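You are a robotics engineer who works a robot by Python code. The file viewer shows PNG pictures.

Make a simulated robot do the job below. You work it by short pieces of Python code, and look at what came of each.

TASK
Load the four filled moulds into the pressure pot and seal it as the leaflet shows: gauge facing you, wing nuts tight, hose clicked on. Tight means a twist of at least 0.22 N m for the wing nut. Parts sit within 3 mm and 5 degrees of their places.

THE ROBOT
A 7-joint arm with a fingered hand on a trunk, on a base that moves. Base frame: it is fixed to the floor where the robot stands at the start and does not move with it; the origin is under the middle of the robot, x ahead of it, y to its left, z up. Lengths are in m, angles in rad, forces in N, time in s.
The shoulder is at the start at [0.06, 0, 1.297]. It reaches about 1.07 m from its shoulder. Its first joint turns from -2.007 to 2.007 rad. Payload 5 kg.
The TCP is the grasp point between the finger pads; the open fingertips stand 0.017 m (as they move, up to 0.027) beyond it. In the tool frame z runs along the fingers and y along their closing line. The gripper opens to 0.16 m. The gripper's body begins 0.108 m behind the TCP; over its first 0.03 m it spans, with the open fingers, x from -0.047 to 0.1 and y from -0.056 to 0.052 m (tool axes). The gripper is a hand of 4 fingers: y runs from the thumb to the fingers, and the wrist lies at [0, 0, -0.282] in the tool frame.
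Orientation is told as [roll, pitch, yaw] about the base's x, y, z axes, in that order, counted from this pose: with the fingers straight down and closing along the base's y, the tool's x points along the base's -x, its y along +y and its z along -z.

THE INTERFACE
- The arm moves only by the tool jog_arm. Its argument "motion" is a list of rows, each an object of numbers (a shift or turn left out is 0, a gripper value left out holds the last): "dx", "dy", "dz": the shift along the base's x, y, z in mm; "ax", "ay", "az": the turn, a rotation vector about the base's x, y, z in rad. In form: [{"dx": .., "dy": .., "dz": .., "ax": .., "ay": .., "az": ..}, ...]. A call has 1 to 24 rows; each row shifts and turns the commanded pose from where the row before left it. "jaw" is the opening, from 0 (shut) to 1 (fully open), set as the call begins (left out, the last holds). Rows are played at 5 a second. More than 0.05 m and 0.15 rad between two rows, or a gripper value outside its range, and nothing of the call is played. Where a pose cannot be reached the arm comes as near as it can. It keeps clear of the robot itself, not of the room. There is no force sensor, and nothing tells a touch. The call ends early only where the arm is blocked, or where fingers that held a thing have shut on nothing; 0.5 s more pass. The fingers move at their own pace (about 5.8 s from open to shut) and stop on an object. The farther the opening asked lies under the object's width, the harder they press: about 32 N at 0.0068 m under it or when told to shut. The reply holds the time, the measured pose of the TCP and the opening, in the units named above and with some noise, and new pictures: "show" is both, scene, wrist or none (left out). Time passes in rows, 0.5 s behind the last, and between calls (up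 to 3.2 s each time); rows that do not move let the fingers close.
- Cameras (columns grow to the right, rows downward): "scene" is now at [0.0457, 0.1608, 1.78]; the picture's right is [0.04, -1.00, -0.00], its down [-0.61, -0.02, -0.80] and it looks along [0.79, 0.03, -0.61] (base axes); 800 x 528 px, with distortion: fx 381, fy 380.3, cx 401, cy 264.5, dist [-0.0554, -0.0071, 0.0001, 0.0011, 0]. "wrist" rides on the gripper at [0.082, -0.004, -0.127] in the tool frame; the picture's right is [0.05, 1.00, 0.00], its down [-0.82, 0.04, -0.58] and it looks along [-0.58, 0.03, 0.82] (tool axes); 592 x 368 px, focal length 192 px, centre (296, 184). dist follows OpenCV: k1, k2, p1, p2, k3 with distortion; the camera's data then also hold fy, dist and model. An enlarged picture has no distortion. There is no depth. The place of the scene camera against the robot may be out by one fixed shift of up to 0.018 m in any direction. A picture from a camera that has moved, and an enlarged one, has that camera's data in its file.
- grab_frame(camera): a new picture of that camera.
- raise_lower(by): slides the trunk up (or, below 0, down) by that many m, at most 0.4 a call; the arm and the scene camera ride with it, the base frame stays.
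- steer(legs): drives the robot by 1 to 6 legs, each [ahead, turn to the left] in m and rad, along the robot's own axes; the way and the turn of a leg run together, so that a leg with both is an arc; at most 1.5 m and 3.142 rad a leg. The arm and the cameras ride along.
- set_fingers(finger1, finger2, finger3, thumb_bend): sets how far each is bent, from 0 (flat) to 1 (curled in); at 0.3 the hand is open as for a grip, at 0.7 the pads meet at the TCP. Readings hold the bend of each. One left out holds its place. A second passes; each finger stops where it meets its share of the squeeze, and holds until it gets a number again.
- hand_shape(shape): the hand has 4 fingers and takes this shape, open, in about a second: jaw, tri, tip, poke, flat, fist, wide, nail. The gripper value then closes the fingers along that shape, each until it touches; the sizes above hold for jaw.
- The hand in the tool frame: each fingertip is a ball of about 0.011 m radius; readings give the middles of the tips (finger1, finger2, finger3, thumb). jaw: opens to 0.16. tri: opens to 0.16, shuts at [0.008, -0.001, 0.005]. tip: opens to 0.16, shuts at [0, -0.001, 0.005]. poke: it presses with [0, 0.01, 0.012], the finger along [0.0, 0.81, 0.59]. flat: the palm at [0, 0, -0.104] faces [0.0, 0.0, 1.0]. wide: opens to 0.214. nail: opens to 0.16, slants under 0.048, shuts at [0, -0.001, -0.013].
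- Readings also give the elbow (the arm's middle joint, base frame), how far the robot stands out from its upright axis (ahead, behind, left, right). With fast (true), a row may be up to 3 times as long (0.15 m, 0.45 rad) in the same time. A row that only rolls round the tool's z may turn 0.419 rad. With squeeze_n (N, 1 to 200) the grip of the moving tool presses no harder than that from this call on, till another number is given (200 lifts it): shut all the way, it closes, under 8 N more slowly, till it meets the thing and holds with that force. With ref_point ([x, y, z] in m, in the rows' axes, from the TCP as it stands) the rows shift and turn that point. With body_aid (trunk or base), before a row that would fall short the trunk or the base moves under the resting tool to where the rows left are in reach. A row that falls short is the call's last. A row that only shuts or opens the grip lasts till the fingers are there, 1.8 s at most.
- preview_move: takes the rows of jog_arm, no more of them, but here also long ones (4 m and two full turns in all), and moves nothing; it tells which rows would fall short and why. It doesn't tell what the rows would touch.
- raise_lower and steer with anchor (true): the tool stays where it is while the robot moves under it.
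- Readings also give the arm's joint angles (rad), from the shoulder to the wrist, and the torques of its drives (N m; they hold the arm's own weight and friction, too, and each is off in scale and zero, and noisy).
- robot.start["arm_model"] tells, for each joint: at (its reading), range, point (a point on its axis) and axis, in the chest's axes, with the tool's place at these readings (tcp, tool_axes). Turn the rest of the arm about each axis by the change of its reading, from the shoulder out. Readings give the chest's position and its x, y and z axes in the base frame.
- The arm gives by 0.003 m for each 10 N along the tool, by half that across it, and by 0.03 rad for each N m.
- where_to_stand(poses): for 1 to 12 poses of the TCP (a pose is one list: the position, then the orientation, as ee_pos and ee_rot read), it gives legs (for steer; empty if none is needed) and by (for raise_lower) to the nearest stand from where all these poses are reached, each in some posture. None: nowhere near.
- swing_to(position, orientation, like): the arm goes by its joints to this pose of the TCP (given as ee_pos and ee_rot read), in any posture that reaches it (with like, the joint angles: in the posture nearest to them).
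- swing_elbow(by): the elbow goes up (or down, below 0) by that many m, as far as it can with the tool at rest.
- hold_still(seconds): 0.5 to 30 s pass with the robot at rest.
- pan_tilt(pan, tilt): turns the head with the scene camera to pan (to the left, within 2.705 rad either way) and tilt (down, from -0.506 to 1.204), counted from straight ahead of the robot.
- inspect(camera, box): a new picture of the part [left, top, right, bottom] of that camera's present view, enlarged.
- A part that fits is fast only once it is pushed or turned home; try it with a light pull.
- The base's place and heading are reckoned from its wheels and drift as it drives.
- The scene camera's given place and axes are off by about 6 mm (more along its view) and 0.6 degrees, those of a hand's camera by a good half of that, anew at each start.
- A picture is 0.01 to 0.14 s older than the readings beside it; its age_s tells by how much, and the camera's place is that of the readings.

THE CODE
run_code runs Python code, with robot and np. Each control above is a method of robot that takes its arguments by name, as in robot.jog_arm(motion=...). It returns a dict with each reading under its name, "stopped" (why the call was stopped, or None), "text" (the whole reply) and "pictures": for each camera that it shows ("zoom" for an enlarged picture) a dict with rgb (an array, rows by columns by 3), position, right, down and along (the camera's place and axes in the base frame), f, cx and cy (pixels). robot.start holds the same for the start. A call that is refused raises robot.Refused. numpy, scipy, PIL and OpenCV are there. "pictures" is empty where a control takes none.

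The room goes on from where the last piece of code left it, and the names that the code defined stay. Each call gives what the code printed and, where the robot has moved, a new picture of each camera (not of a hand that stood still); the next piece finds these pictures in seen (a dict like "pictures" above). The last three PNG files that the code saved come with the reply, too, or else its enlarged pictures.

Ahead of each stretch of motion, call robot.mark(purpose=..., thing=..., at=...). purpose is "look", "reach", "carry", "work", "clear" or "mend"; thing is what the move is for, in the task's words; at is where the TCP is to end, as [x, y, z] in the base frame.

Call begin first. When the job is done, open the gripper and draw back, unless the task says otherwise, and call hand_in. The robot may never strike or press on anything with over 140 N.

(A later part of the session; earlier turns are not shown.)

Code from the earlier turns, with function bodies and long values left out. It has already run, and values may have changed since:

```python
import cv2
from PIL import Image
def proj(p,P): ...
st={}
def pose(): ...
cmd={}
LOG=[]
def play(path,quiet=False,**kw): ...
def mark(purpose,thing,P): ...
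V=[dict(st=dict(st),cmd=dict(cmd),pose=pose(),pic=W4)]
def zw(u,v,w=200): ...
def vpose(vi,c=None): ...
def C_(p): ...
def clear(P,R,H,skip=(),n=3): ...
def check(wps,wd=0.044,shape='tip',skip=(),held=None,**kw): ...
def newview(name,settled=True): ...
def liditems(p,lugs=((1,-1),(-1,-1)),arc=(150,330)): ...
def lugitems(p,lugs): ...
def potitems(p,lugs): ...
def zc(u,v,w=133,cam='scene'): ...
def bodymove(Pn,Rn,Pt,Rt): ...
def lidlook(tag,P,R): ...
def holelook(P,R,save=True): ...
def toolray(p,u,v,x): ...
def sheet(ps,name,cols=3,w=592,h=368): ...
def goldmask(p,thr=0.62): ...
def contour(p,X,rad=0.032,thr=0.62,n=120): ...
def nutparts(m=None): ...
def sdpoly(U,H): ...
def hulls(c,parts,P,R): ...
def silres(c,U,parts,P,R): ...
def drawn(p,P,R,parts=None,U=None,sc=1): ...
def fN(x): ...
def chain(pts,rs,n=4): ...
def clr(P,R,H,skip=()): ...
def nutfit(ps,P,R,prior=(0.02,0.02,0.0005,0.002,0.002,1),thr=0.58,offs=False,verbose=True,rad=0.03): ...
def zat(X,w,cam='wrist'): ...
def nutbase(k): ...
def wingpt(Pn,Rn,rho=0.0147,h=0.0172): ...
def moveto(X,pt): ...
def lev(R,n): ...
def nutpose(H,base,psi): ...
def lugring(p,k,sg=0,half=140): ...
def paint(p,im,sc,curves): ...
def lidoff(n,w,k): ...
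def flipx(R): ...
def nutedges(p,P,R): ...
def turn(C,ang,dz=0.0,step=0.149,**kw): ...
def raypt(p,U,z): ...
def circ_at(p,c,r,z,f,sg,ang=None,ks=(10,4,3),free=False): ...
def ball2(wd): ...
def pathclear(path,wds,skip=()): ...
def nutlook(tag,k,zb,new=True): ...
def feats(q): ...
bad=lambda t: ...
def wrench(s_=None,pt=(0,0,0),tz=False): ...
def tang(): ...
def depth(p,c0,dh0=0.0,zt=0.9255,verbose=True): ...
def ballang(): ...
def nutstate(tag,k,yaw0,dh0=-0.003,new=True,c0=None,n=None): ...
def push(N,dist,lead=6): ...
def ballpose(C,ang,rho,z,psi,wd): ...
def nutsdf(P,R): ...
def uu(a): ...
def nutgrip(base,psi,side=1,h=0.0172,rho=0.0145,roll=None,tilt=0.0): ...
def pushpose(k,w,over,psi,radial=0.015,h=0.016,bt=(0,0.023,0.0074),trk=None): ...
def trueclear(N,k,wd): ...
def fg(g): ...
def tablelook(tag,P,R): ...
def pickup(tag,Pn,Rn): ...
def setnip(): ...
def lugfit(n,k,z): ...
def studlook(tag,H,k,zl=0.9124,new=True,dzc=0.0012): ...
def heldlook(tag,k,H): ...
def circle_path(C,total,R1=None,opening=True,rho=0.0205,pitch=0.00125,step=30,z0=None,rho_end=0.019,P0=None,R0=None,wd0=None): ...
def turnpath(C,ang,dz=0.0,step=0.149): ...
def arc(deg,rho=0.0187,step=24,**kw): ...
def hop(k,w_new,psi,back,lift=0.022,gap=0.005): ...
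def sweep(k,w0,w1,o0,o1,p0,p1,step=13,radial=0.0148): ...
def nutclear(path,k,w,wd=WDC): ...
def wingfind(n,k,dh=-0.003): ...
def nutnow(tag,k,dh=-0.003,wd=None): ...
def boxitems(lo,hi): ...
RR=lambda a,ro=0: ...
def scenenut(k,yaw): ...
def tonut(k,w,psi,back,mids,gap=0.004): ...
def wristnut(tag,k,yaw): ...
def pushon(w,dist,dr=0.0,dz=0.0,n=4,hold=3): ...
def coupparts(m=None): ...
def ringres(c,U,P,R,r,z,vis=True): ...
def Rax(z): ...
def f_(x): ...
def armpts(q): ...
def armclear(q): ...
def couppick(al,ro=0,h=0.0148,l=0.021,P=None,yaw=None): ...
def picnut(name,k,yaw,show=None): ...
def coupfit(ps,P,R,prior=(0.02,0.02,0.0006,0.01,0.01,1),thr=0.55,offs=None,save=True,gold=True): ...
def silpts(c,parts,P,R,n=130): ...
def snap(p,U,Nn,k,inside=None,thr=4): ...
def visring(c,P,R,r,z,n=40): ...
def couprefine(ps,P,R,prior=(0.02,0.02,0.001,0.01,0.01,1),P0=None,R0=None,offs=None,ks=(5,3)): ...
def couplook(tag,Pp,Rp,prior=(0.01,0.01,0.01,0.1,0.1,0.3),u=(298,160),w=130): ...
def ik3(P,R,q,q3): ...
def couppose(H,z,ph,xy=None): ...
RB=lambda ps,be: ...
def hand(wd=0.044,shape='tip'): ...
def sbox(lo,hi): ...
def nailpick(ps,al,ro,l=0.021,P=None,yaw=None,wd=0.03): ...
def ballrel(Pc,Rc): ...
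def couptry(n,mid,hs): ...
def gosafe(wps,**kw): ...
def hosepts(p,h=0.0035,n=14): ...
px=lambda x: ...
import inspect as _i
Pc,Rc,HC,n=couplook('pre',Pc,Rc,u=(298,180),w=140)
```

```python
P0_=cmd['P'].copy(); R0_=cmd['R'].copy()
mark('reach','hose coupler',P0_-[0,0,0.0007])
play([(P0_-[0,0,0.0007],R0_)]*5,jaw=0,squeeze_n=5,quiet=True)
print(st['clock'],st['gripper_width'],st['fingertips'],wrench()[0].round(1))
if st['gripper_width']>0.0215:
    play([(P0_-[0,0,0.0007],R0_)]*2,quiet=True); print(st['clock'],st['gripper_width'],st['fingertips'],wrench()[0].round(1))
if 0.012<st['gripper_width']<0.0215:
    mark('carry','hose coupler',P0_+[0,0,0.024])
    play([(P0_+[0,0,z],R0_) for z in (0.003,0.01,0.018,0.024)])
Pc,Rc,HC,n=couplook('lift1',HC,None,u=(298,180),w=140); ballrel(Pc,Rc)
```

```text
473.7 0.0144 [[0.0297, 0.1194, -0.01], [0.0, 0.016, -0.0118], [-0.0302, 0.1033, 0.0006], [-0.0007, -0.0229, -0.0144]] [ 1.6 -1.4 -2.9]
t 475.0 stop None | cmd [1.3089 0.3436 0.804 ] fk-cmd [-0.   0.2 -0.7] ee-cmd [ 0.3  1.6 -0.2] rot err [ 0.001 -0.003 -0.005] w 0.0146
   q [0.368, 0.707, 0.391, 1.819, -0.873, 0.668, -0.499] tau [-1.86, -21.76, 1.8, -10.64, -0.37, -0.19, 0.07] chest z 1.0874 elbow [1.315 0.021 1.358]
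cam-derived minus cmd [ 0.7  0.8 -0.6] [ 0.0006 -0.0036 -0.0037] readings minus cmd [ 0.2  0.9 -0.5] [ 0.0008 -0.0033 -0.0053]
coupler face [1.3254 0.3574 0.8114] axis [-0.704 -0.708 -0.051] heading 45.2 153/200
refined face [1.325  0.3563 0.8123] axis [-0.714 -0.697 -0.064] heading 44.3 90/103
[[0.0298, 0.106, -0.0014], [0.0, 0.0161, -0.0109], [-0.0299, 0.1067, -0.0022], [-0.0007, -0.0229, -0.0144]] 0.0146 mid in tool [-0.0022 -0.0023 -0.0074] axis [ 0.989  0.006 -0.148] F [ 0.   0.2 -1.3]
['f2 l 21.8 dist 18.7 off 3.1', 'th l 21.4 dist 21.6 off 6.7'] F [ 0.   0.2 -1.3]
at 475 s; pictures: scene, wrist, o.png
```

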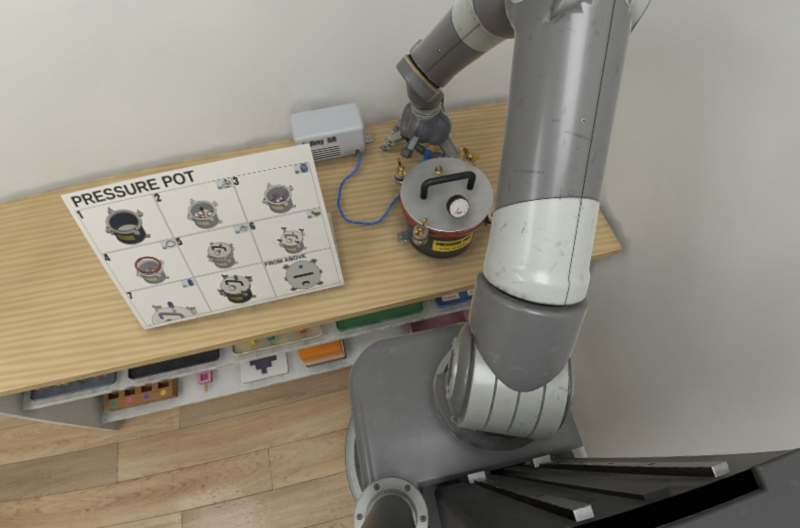

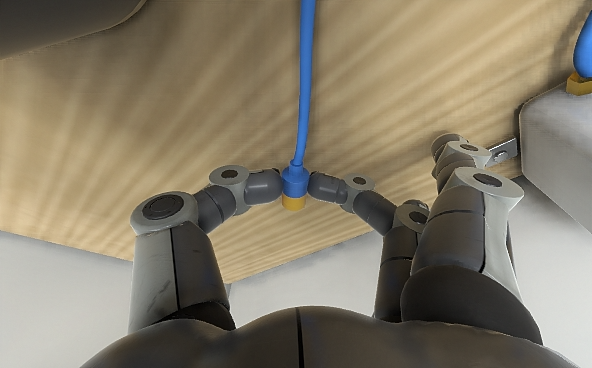

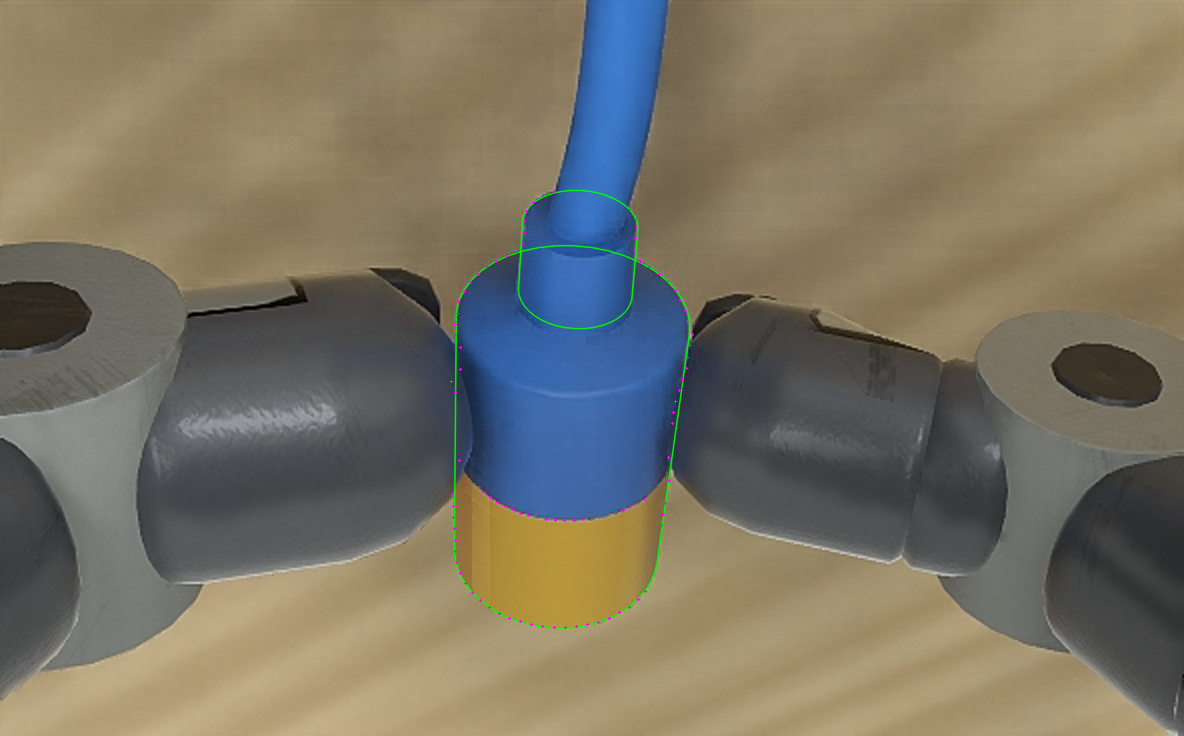

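```python
HC0=HC
PD,RD_=couppose(HC,0.95,34)
wps=[((1.30,0.343,0.86),R0_),((1.27,0.335,0.96),RB(43,8)),((1.27,0.27,0.995),RB(38,50)),(PD,RD_)]
print(PD,RD_)
check(wps,0.016,'naild',v=0.02,w=0.08)
for ph in (28,31,34,37,40):
    P,R=couppose(HC,0.9184,ph); print(ph,clear(P,R,hand(0.0146,'naild'),(),5))
print(wrench())
```

```text
[1.2769 0.1977 0.9701] [[-0.1192 -0.5595 -0.8202]
 [-0.0872  0.8288 -0.5527]
 [ 0.989   0.0056 -0.1476]]
27 rows; clearance [(8, 'table', 'f1', 0), (13, 'handle', 'th', 26), (17, 'nutBL', 'cam', 1), (18, 'compressor', 'f1', 3), (20, 'lid', 'cam', 0), (22, 'gasket', 'cam', 0)]
   q end [ 0.69  1.08  0.46  1.31 -0.71  2.66 -2.01  0.  ] min [ 0.37  0.59  0.39  1.21 -0.86  0.68 -2.01  0.  ] max [ 0.69  1.08  0.46  1.82 -0.53  2.66 -0.52  0.  ]
27 rows: every row is in reach
28 [(4, 'handle', 'th'), (5, 'nipple', 'th'), (5, 'nutBR', 'th'), (14, 'lid', 'th'), (20, 'stBR', 'th')]
31 [(4, 'nutBR', 'th'), (5, 'nipple', 'th'), (6, 'handle', 'th'), (14, 'lid', 'th'), (17, 'stBR', 'th')]
34 [(3, 'nutBR', 'th'), (6, 'nipple', 'th'), (9, 'handle', 'th'), (14, 'lid', 'th'), (15, 'stBR', 'th')]
37 [(1, 'nutBR', 'th'), (6, 'nipple', 'th'), (11, 'handle', 'th'), (14, 'lid', 'th'), (14, 'stBR', 'th')]
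40 [(0, 'nutBR', 'th'), (6, 'nipple', 'th'), (12, 'stBR', 'th'), (13, 'handle', 'th'), (14, 'lid', 'th')]
(array([ 0.009 ,  0.2134, -1.2593]), array([-0.071 ,  1.354 ,  0.2625, -0.7101, -0.0402,  0.113 , -0.0701]))
at 475 s; pictures: scene, wrist
```

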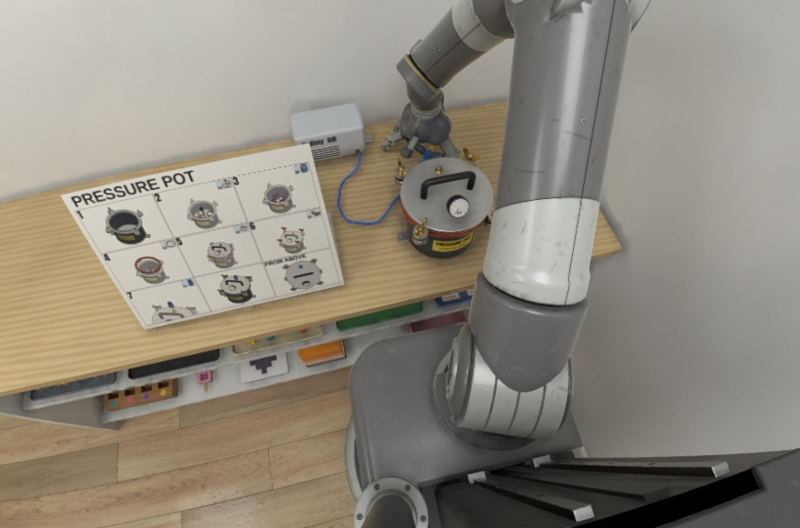

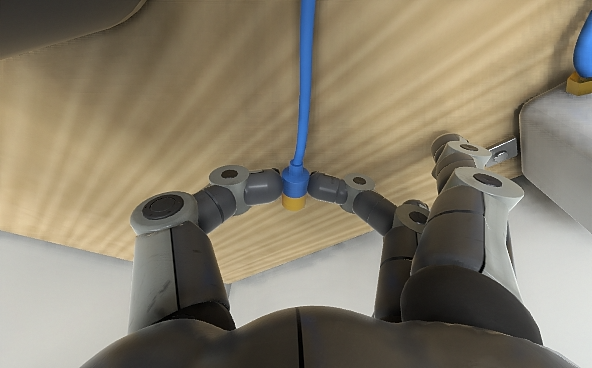

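```python
mark('carry','hose coupler',PD)
ok=gosafe([((1.303,0.343,0.85),R0_,0.012),((1.285,0.339,0.905),RB(44,-3),0.018)],w=0.08,settle=0)
Pc,Rc,HC,n=couplook('lift2',HC,None,u=(298,180),w=140); ballrel(Pc,Rc)
```

```text
STOPPED clock: 477.3
ee_pos: [1.6132, -0.281, 0.9057]
ee_rot: [0.0, -0.059, 0.146]
gripper_width: 0.0015
shape: nail
bend: [0.02, 0.75, 0.02, 0.6]
fingertips: [[0.0297, 0.1239, -0.0142], [-0.0006, 0.0076, -0.0121], [-0.0305, 0.1254, -0.0148], [0.0003, -0.017, -0.0142]]
joint angles: [0.454, 0.614, 0.532, 1.674, -0.717, 1.077, -0.855]
joint torques: [-1.53, -21.41, 2.39, -11.32, -0.27, -0.05, 0.09]
elbow: [1.4323, -0.5865, 1.3853]
joints allow a turn about the tool's z of: [5.934, -2.269]
trunk travel left (down, up): [-0.697, 0.293]
robot x, y, heading: [1.1779, -0.7622, 0.908]
stands out: [0.769, 0.302, 0.345, 0.345]
chest position: [1.1806, -0.7596, 1.0874]
chest axes: [[0.6175, 0.7866, 0.0], [-0.7866, 0.6175, -0.0001], [0.0, 0.0, 1.0]]
head pan, tilt: [-0.201, 1.1]
stopped in row 10: the held thing left the tool; the commanded pose is now the measured one
t 477.3 stop stopped in row 10: the held thing left the tool; the commanded pose is now the measured one | cmd [1.285 0.339 0.905] fk-cmd [0.8 0.8 0.4] ee-cmd [1.3 1.5 0.7] rot err [ 0.005 -0.004  0.001] w 0.0015
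   q [0.454, 0.614, 0.532, 1.674, -0.717, 1.077, -0.855] tau [-1.53, -21.41, 2.39, -11.32, -0.27, -0.05, 0.09] chest z 1.0874 elbow [ 1.317 -0.013  1.385]
cam-derived minus cmd [-1.1  0.1 -0.4] [-0.0001  0.0008  0.0032] readings minus cmd [0. 0. 0.] [0. 0. 0.]
coupler face [1.3022 0.3528 0.9112] axis [-0.719 -0.689  0.089] heading 43.8 0/0
refined face [1.3022 0.3528 0.9112] axis [-0.719 -0.689  0.089] heading 43.8 0/0
[[0.0297, 0.1239, -0.0142], [-0.0006, 0.0076, -0.0121], [-0.0305, 0.1254, -0.0148], [0.0003, -0.017, -0.0142]] 0.0015 mid in tool [-0.0022 -0.0023 -0.0074] axis [ 0.989  0.006 -0.148] F [ 0.2 -0.2 -0.4]
['f2 l 21.3 dist 10.9 off 4.4', 'th l 22.4 dist 16.0 off 6.3'] F [ 0.2 -0.2 -0.4]
at 477 s; pictures: scene, wrist, o.png
```

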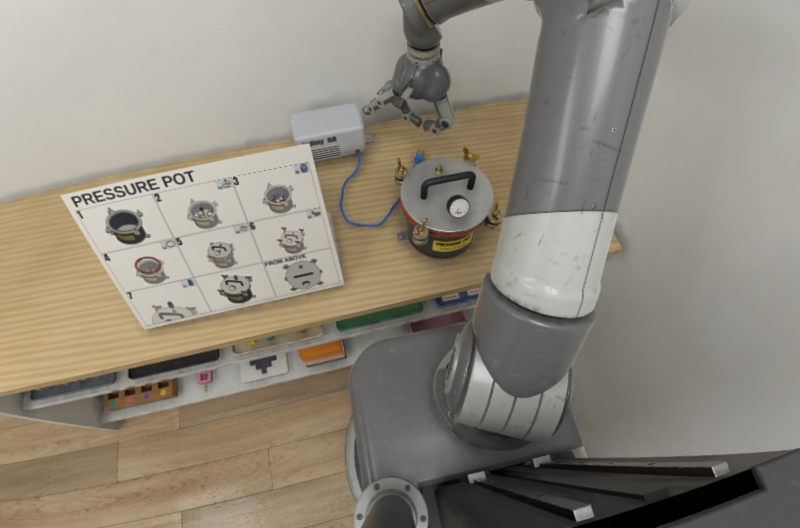

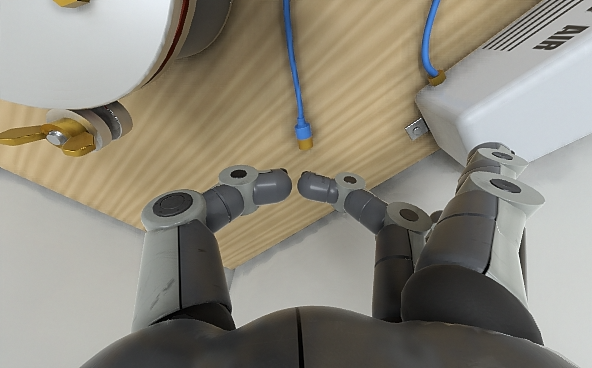

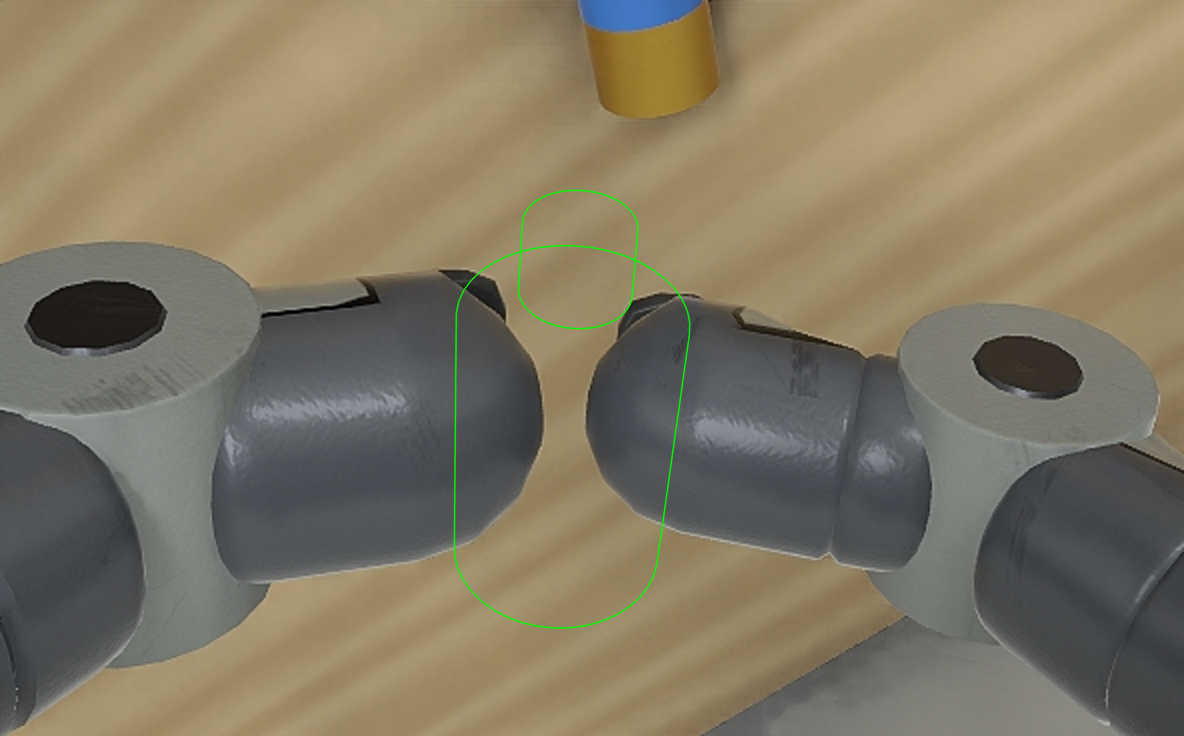

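```python
import linecache
ks=sorted([k for k in linecache.cache if k.startswith('code')],key=lambda k:int(k[4:]))
for i in (158,159,160,161,174):
    v=V[i]; print(v['name'],v['st']['clock'],v['st']['gripper_width'],v['st']['fingertips'],v['st']['bend'],v['pose'][0].round(4),v['pose'][1][2].round(3))
for c_,s_ in LOG[-32:]: print(s_['clock'],c_['P'].round(3),s_['gripper_width'],s_.get('shape'),s_['fingertips'][1],s_['fingertips'][3],s_['bend'],s_.get('stopped'))
sheet([V[i]['pic']['rgb'][115:235,170:423] for i in (158,159,160,174)],'b.png',2,1012,480)
```

```text
159 440.5 0.0336 [[0.0303, 0.1254, -0.0155], [-0.0001, 0.0269, 0.0058], [-0.0294, 0.1247, -0.0144], [0.0002, -0.0287, 0.0033]] [0.01, 0.62, 0.02, 0.61] [1.1358 0.2314 0.7984] [-0.021 -0.001 -1.   ]
160 443.0 0.0153 [[0.03, 0.1, 0.0033], [0.0004, 0.0167, 0.0057], [-0.0292, 0.0962, 0.0041], [-0.0001, -0.02, 0.0044]] [0.22, 0.67, 0.26, 0.66] [1.1365 0.2302 0.7984] [-0.021 -0.001 -1.   ]
161 444.2 0.0154 [[0.0296, 0.0941, 0.004], [0.0004, 0.0167, 0.0057], [-0.0302, 0.0943, 0.0034], [0.0002, -0.0213, 0.0042]] [0.27, 0.67, 0.28, 0.66] [1.1356 0.231  0.8214] [-0.021  0.    -1.   ]
163 446.5 0.0 [[0.0298, 0.1232, -0.0139], [-0.0005, 0.0093, 0.0072], [-0.0306, 0.1245, -0.0139], [0.0003, -0.0123, 0.0047]] [0.02, 0.7, 0.01, 0.7] [1.1938 0.2708 0.9962] [ 0.552 -0.006 -0.834]
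lift1 475.0 0.0146 [[0.0298, 0.106, -0.0014], [0.0, 0.0161, -0.0109], [-0.0299, 0.1067, -0.0022], [-0.0007, -0.0229, -0.0144]] [0.17, 0.72, 0.17, 0.55] [1.3092 0.3445 0.8035] [-0.211  0.026 -0.977]
408.0 [1.169 0.08  0.935] 0.0413 tip [0.0003, 0.0383, 0.0085] [-0.0005, -0.0295, 0.0046] [0.01, 0.56, 0.01, 0.61] None
409.6 [1.183 0.065 0.947] 0.0304 tip [-0.0003, 0.0161, 0.0021] [-0.0005, -0.0295, 0.0046] [0.01, 0.69, 0.01, 0.61] None
413.4 [1.205 0.187 0.936] 0.0341 tip [-0.0006, 0.0278, 0.0061] [-0.0005, -0.0295, 0.0046] [0.01, 0.61, 0.01, 0.61] None
414.7 [1.193 0.186 0.936] 0.0384 tip [0.0, 0.0336, 0.0075] [-0.0005, -0.0295, 0.0046] [0.01, 0.58, 0.01, 0.61] None
416.0 [1.187 0.185 0.935] 0.0384 tip [0.0002, 0.0351, 0.0065] [-0.0005, -0.0295, 0.0046] [0.01, 0.58, 0.01, 0.61] None
417.3 [1.183 0.182 0.935] 0.0374 tip [0.0001, 0.0338, 0.0073] [-0.0005, -0.0295, 0.0046] [0.01, 0.58, 0.01, 0.61] None
422.5 [1.201 0.187 0.955] 0.0244 tip [-0.0006, -0.0069, -0.0089] [-0.0005, -0.0295, 0.0046] [0.01, 0.79, 0.01, 0.61] None
424.9 [1.353 0.202 0.936] 0.036 tip [-0.0004, 0.0288, 0.0058] [-0.0005, -0.0295, 0.0046] [0.01, 0.61, 0.01, 0.61] None
427.3 [1.334 0.189 0.935] 0.0412 tip [-0.0002, 0.0371, 0.0068] [0.0003, -0.0318, 0.0039] [0.01, 0.57, 0.01, 0.61] None
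428.6 [1.35  0.195 0.959] 0.0365 tip [-0.0001, 0.0098, -0.0013] [0.0001, -0.0357, 0.004] [0.01, 0.72, 0.01, 0.58] None
430.7 [1.341 0.045 0.934] 0.0372 tip [0.0002, 0.0276, 0.0067] [-0.0006, -0.0304, 0.0039] [0.02, 0.61, 0.02, 0.61] None
433.2 [1.317 0.052 0.936] 0.0415 tip [-0.0006, 0.0375, 0.008] [-0.0006, -0.0304, 0.0039] [0.02, 0.56, 0.02, 0.61] None
434.9 [1.343 0.042 0.937] 0.0356 tip [-0.0008, 0.0121, 0.0003] [-0.0003, -0.0332, 0.0043] [0.02, 0.71, 0.02, 0.59] None
436.1 [1.337 0.041 0.97 ] 0.0433 tip [-0.0001, 0.0321, 0.0063] [-0.0003, -0.0332, 0.0043] [0.02, 0.59, 0.02, 0.59] None
439.3 [1.134 0.232 0.829] 0.0332 tip [-0.0001, 0.0269, 0.0058] [0.0002, -0.0287, 0.0033] [0.01, 0.62, 0.02, 0.62] None
440.5 [1.137 0.232 0.798] 0.0336 tip [-0.0001, 0.0269, 0.0058] [0.0002, -0.0287, 0.0033] [0.01, 0.62, 0.02, 0.61] None
443.0 [1.137 0.232 0.799] 0.0153 tip [0.0004, 0.0167, 0.0057] [-0.0001, -0.02, 0.0044] [0.22, 0.67, 0.26, 0.66] None
444.2 [1.137 0.232 0.821] 0.0154 tip [0.0004, 0.0167, 0.0057] [0.0002, -0.0213, 0.0042] [0.27, 0.67, 0.28, 0.66] None
446.5 [1.295 0.204 0.981] 0.0 tip [-0.0005, 0.0093, 0.0072] [0.0003, -0.0123, 0.0047] [0.02, 0.7, 0.01, 0.7] stopped in row 10: the held thing left the tool; the commanded pose is now the measured one
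452.3 [1.215 0.33  0.956] 0.047 nail [-0.0009, 0.0329, -0.0114] [0.0002, -0.0352, -0.0137] [0.01, 0.63, 0.02, 0.46] None
454.4 [1.213 0.309 0.807] 0.047 nail [-0.0009, 0.0329, -0.0114] [0.0002, -0.0352, -0.0137] [0.01, 0.63, 0.02, 0.46] None
456.0 [1.21  0.302 0.782] 0.0432 nail [-0.0009, 0.0329, -0.0114] [0.0002, -0.0352, -0.0137] [0.01, 0.63, 0.02, 0.46] None
460.0 [1.315 0.338 0.785] 0.0197 nail [-0.0001, 0.0217, -0.0123] [0.0001, -0.0226, -0.0137] [0.02, 0.7, 0.01, 0.55] None
462.0 [1.22  0.319 0.799] 0.0487 nail [0.0001, 0.0349, -0.0113] [-0.0002, -0.0361, -0.0143] [0.02, 0.62, 0.01, 0.46] None
463.1 [1.217 0.313 0.779] 0.0447 nail [-0.0001, 0.0336, -0.0118] [-0.0004, -0.0356, -0.0152] [0.02, 0.62, 0.01, 0.46] None
465.6 [1.216 0.304 0.779] 0.0195 nail [-0.0004, 0.0196, -0.012] [0.0003, -0.023, -0.0152] [0.08, 0.71, 0.22, 0.55] None
468.1 [1.306 0.34  0.782] 0.016 nail [-0.0004, 0.018, -0.0114] [0.0, -0.0222, -0.0139] [0.14, 0.71, 0.22, 0.56] None
470.2 [1.313 0.348 0.781] 0.034 nail [0.0, 0.0278, -0.0113] [-0.0004, -0.0304, -0.0138] [0.02, 0.66, 0.02, 0.51] None
471.5 [1.309 0.344 0.78 ] 0.0345 nail [0.0, 0.0278, -0.0113] [-0.0004, -0.0304, -0.0138] [0.01, 0.66, 0.02, 0.51] None
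473.7 [1.309 0.344 0.779] 0.0144 nail [0.0, 0.016, -0.0118] [-0.0007, -0.0229, -0.0144] [0.07, 0.72, 0.2, 0.55] None
475.0 [1.309 0.344 0.804] 0.0146 nail [0.0, 0.0161, -0.0109] [-0.0007, -0.0229, -0.0144] [0.17, 0.72, 0.17, 0.55] None
477.3 [1.285 0.339 0.905] 0.0015 nail [-0.0006, 0.0076, -0.0121] [0.0003, -0.017, -0.0142] [0.02, 0.75, 0.02, 0.6] stopped in row 10: the held thing left the tool; the commanded pose is now the measured one
at 477 s; pictures: none, as the robot has not moved
```

```python
sheet([np.ascontiguousarray(V[i]['pic']['rgb'][115:235,170:423]) for i in (158,159,160,174)],'g1.png',2,1012,480)
n=zw(296,186,100); Image.fromarray(cv2.resize(n['rgb'],None,fx=2,fy=2,interpolation=cv2.INTER_CUBIC)).save('g2.png')
s=zc(425,115,100); Image.fromarray(s['rgb']).save('g3.png')
import os; print(os.getcwd())
```

```text
/workdir/runs/start0
at 477 s; pictures: g2.png, g3.png
```

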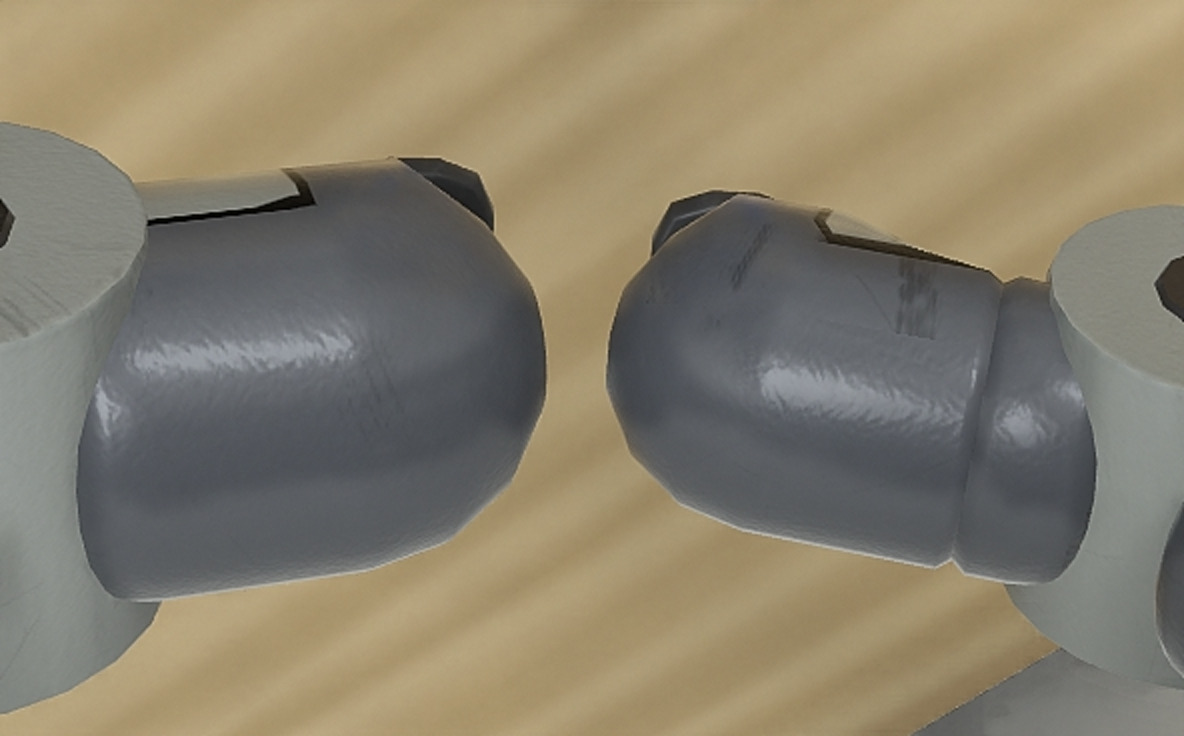

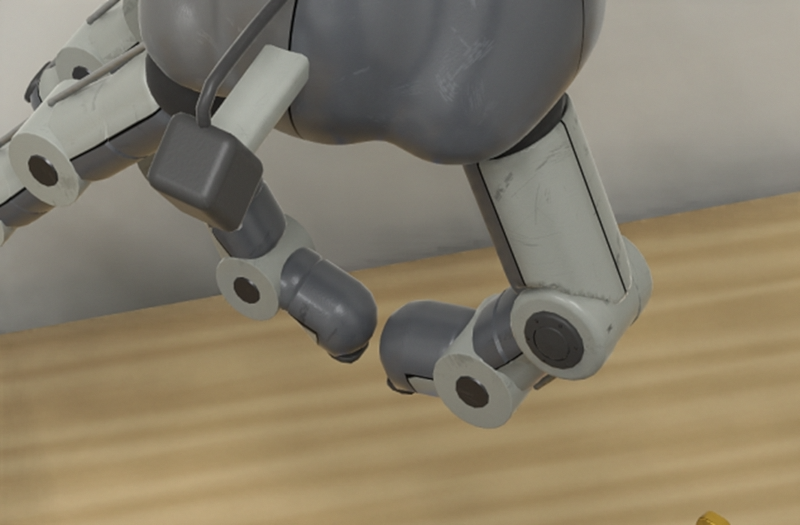

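View /workdir/runs/start0/g1.png

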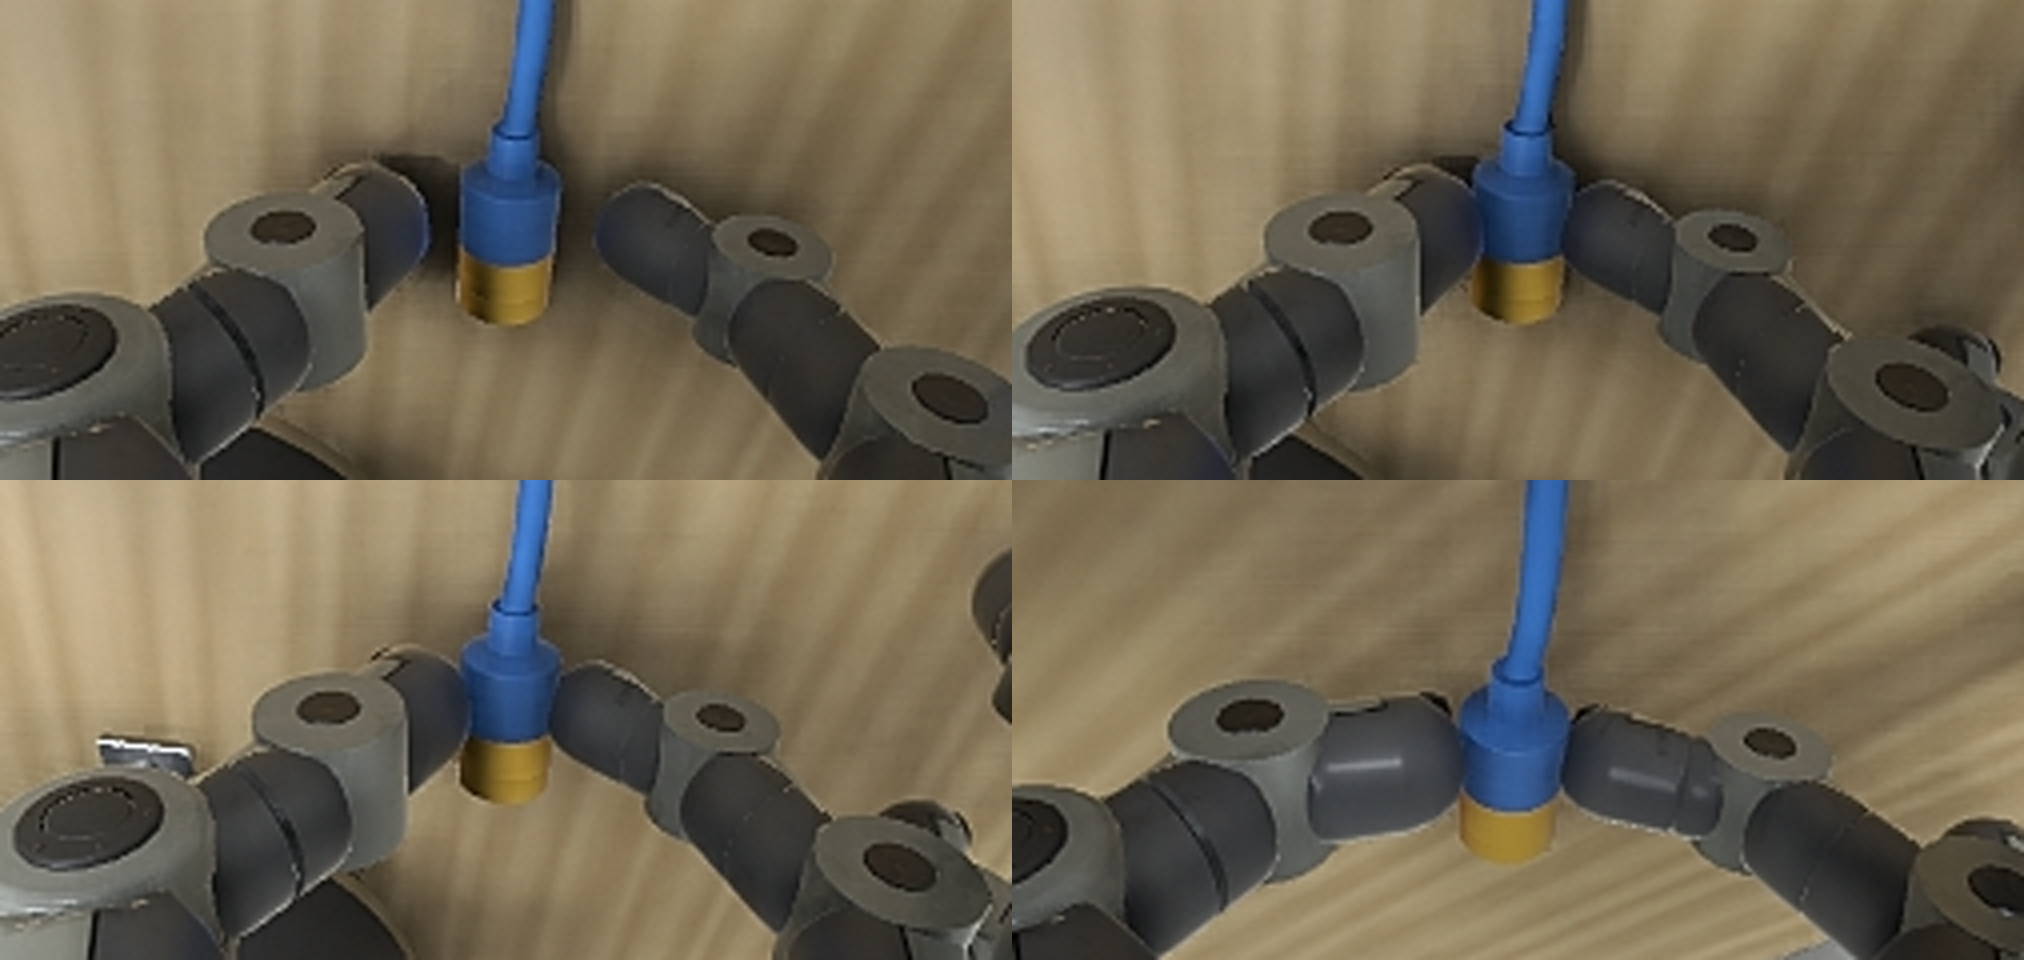

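```python
for i in (157,158,159,160): print(V[i]['name'],wrench(V[i]['st'])[0].round(1))
import re
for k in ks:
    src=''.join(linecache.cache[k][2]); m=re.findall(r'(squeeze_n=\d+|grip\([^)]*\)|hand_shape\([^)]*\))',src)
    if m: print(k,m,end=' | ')
print()
last=None
for c_,s_ in LOG:
    if s_.get('bend') and s_['bend'][0]>0.05 or (s_.get('bend') and s_['bend'][2]>0.05):
        t=(s_.get('shape'),s_['bend'],s_['gripper_width'])
        if last is None or abs(np.array(t[1])-last[1]).max()>0.03: print(s_['clock'],t,s_['fingertips'][1],s_['fingertips'][3]); last=t
```

```text
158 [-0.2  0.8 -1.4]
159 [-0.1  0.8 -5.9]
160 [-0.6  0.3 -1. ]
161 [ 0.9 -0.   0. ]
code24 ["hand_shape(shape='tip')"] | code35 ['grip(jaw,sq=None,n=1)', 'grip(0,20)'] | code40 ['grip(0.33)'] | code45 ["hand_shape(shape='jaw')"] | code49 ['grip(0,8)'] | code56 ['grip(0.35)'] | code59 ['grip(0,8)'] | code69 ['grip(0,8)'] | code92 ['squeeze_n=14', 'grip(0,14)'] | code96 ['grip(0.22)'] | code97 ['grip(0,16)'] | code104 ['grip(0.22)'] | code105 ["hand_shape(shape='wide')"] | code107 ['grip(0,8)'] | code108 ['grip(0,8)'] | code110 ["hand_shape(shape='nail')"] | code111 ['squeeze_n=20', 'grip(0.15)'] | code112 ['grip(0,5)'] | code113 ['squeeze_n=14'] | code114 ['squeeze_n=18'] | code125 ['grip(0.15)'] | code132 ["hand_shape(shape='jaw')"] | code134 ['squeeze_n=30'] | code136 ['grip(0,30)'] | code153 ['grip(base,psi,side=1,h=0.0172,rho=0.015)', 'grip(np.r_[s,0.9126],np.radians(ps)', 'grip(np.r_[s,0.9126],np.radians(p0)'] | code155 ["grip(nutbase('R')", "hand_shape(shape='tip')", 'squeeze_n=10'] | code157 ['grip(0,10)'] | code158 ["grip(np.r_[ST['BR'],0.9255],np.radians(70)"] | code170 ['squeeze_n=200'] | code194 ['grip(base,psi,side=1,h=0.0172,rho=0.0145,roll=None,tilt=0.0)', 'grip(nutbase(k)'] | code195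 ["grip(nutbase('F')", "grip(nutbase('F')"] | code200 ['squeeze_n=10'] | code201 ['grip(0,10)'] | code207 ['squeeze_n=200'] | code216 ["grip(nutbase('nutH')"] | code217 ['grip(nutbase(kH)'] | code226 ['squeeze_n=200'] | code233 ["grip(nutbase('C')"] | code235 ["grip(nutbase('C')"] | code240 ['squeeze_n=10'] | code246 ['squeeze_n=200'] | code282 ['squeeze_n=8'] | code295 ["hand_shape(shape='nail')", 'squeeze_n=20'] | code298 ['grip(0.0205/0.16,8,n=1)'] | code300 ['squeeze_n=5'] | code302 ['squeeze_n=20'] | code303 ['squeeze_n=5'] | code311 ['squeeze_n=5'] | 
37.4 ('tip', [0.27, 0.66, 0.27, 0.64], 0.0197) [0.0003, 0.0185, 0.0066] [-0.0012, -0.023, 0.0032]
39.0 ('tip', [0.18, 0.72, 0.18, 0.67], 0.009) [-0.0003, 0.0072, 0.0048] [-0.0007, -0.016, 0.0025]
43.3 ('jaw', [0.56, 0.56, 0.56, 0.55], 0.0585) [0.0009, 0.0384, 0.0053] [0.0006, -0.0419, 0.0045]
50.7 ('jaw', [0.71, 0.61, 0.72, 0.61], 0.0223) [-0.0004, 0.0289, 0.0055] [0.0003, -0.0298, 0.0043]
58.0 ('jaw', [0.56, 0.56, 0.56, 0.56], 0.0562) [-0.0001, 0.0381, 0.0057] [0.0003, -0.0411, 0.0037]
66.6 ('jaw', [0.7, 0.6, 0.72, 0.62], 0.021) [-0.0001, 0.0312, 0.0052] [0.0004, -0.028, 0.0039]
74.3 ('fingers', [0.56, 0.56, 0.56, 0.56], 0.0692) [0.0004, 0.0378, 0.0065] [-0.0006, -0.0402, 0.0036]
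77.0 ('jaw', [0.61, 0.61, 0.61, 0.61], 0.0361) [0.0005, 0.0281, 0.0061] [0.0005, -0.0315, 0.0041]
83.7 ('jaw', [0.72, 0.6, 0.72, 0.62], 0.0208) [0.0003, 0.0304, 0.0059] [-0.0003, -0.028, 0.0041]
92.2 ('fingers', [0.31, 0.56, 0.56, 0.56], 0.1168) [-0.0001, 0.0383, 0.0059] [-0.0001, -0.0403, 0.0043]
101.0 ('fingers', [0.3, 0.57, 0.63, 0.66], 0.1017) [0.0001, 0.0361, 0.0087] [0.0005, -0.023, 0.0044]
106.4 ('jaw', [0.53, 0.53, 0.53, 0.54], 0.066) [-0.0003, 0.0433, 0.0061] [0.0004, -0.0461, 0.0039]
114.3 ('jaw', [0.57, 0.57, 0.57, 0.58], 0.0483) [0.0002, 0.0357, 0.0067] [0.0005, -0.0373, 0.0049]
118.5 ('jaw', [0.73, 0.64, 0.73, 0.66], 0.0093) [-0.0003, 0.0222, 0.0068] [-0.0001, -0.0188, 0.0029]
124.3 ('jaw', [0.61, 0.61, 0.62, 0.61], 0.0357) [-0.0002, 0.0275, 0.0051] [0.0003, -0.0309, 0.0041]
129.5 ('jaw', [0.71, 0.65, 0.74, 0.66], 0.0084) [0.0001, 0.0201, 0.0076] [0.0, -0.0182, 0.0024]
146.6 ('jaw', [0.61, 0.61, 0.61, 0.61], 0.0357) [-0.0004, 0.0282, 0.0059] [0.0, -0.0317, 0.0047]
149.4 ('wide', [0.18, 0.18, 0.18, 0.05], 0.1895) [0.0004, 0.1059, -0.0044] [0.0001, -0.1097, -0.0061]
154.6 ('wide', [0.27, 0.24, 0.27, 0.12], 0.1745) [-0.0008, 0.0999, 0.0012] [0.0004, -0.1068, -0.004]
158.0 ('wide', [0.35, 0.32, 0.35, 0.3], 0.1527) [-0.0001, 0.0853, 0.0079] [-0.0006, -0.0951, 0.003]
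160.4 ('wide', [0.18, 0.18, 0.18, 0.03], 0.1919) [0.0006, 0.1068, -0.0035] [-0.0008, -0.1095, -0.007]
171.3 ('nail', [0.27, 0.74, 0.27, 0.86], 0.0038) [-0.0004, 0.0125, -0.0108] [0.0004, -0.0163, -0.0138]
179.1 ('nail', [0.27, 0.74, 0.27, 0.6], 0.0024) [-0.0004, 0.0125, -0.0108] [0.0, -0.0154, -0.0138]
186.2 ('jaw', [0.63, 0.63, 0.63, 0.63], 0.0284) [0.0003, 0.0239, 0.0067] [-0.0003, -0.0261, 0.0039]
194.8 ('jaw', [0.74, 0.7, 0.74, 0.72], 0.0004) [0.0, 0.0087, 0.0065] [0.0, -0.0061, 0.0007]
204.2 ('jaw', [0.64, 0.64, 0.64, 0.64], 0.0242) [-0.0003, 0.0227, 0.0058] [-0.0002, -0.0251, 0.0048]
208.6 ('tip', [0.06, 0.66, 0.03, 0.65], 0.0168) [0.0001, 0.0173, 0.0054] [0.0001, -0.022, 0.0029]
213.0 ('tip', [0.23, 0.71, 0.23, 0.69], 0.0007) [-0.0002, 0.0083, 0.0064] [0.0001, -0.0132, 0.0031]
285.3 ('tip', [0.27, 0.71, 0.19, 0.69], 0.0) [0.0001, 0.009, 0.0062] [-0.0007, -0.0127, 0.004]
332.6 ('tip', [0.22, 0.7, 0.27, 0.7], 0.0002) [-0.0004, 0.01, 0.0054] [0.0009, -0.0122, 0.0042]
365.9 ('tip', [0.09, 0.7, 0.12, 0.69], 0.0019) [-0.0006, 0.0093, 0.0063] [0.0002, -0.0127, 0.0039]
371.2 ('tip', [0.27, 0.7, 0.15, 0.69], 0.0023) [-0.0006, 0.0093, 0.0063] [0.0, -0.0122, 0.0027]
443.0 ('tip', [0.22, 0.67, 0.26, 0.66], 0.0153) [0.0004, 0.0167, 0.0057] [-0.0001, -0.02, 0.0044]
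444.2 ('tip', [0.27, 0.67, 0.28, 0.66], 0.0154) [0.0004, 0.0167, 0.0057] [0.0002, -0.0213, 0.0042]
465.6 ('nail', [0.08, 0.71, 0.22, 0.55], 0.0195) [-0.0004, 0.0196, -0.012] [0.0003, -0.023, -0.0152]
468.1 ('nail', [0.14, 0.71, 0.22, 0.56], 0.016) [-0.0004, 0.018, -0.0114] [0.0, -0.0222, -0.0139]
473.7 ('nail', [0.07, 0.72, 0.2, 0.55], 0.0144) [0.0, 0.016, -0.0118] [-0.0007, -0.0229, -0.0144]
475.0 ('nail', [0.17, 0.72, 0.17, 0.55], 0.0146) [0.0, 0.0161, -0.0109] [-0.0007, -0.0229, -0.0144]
at 477 s; pictures: none, as the robot has not moved
```

```python
newview('tips'); print(st['fingertips'])
nW=zw(296,180,60); sS=zc(422,126,24)
Image.fromarray(cv2.resize(nW['rgb'],None,fx=2,fy=2,interpolation=cv2.INTER_CUBIC)).save('a.png'); Image.fromarray(sS['rgb']).save('b.png')
nC=zw(303,128,100); Image.fromarray(cv2.resize(nC['rgb'],None,fx=2,fy=2,interpolation=cv2.INTER_CUBIC)).save('c.png')
Pv,Rv=vpose(len(V)-1); c=C_(sS); print(Rv.T@c['along'],Rv.T@c['right'],Rv.T@c['down'],c['f'],np.linalg.norm(c['position']-Pv))
for p in (nW,sS): print(proj(C_(p),Pv+np.array(st['fingertips'])[[1,3]]@Rv.T))
# creep between stored views 160 and 161
a,b=[cv2.cvtColor(np.ascontiguousarray(V[i]['pic']['rgb'][140:202,285:310]),cv2.COLOR_RGB2LAB)[...,2].astype(np.float32) for i in(159,160)]
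print(cv2.findTransformECC(a,b,np.eye(2,3,dtype=np.float32),cv2.MOTION_TRANSLATION)[1],cv2.findTransformECC(a,b,np.eye(2,3,dtype=np.float32),cv2.MOTION_AFFINE)[1])
```

```text
cam-derived minus cmd [-1.1  0.1 -0.4] [-0.0001  0.0008  0.0032] readings minus cmd [0. 0. 0.] [0. 0. 0.]
[[0.0297, 0.1239, -0.0142], [-0.0006, 0.0076, -0.0121], [-0.0305, 0.1254, -0.0148], [0.0003, -0.017, -0.0142]]
[-0.3335  0.2398  0.9118] [-0.5278 -0.8488  0.0302] [ 0.7812 -0.4712  0.4096] 4939.2 0.903291748003266
[[417.4224 253.596 ]
 [ 88.0002 246.6075]]
[[351.2885 192.5854]
 [474.5529 242.2241]]
[[ 1.      0.     -0.2895]
 [ 0.      1.     -0.1536]] [[ 0.9846  0.0098 -0.2564]
 [ 0.0119  0.9973 -0.1705]]
at 477 s; pictures: a.png, b.png, c.png
```

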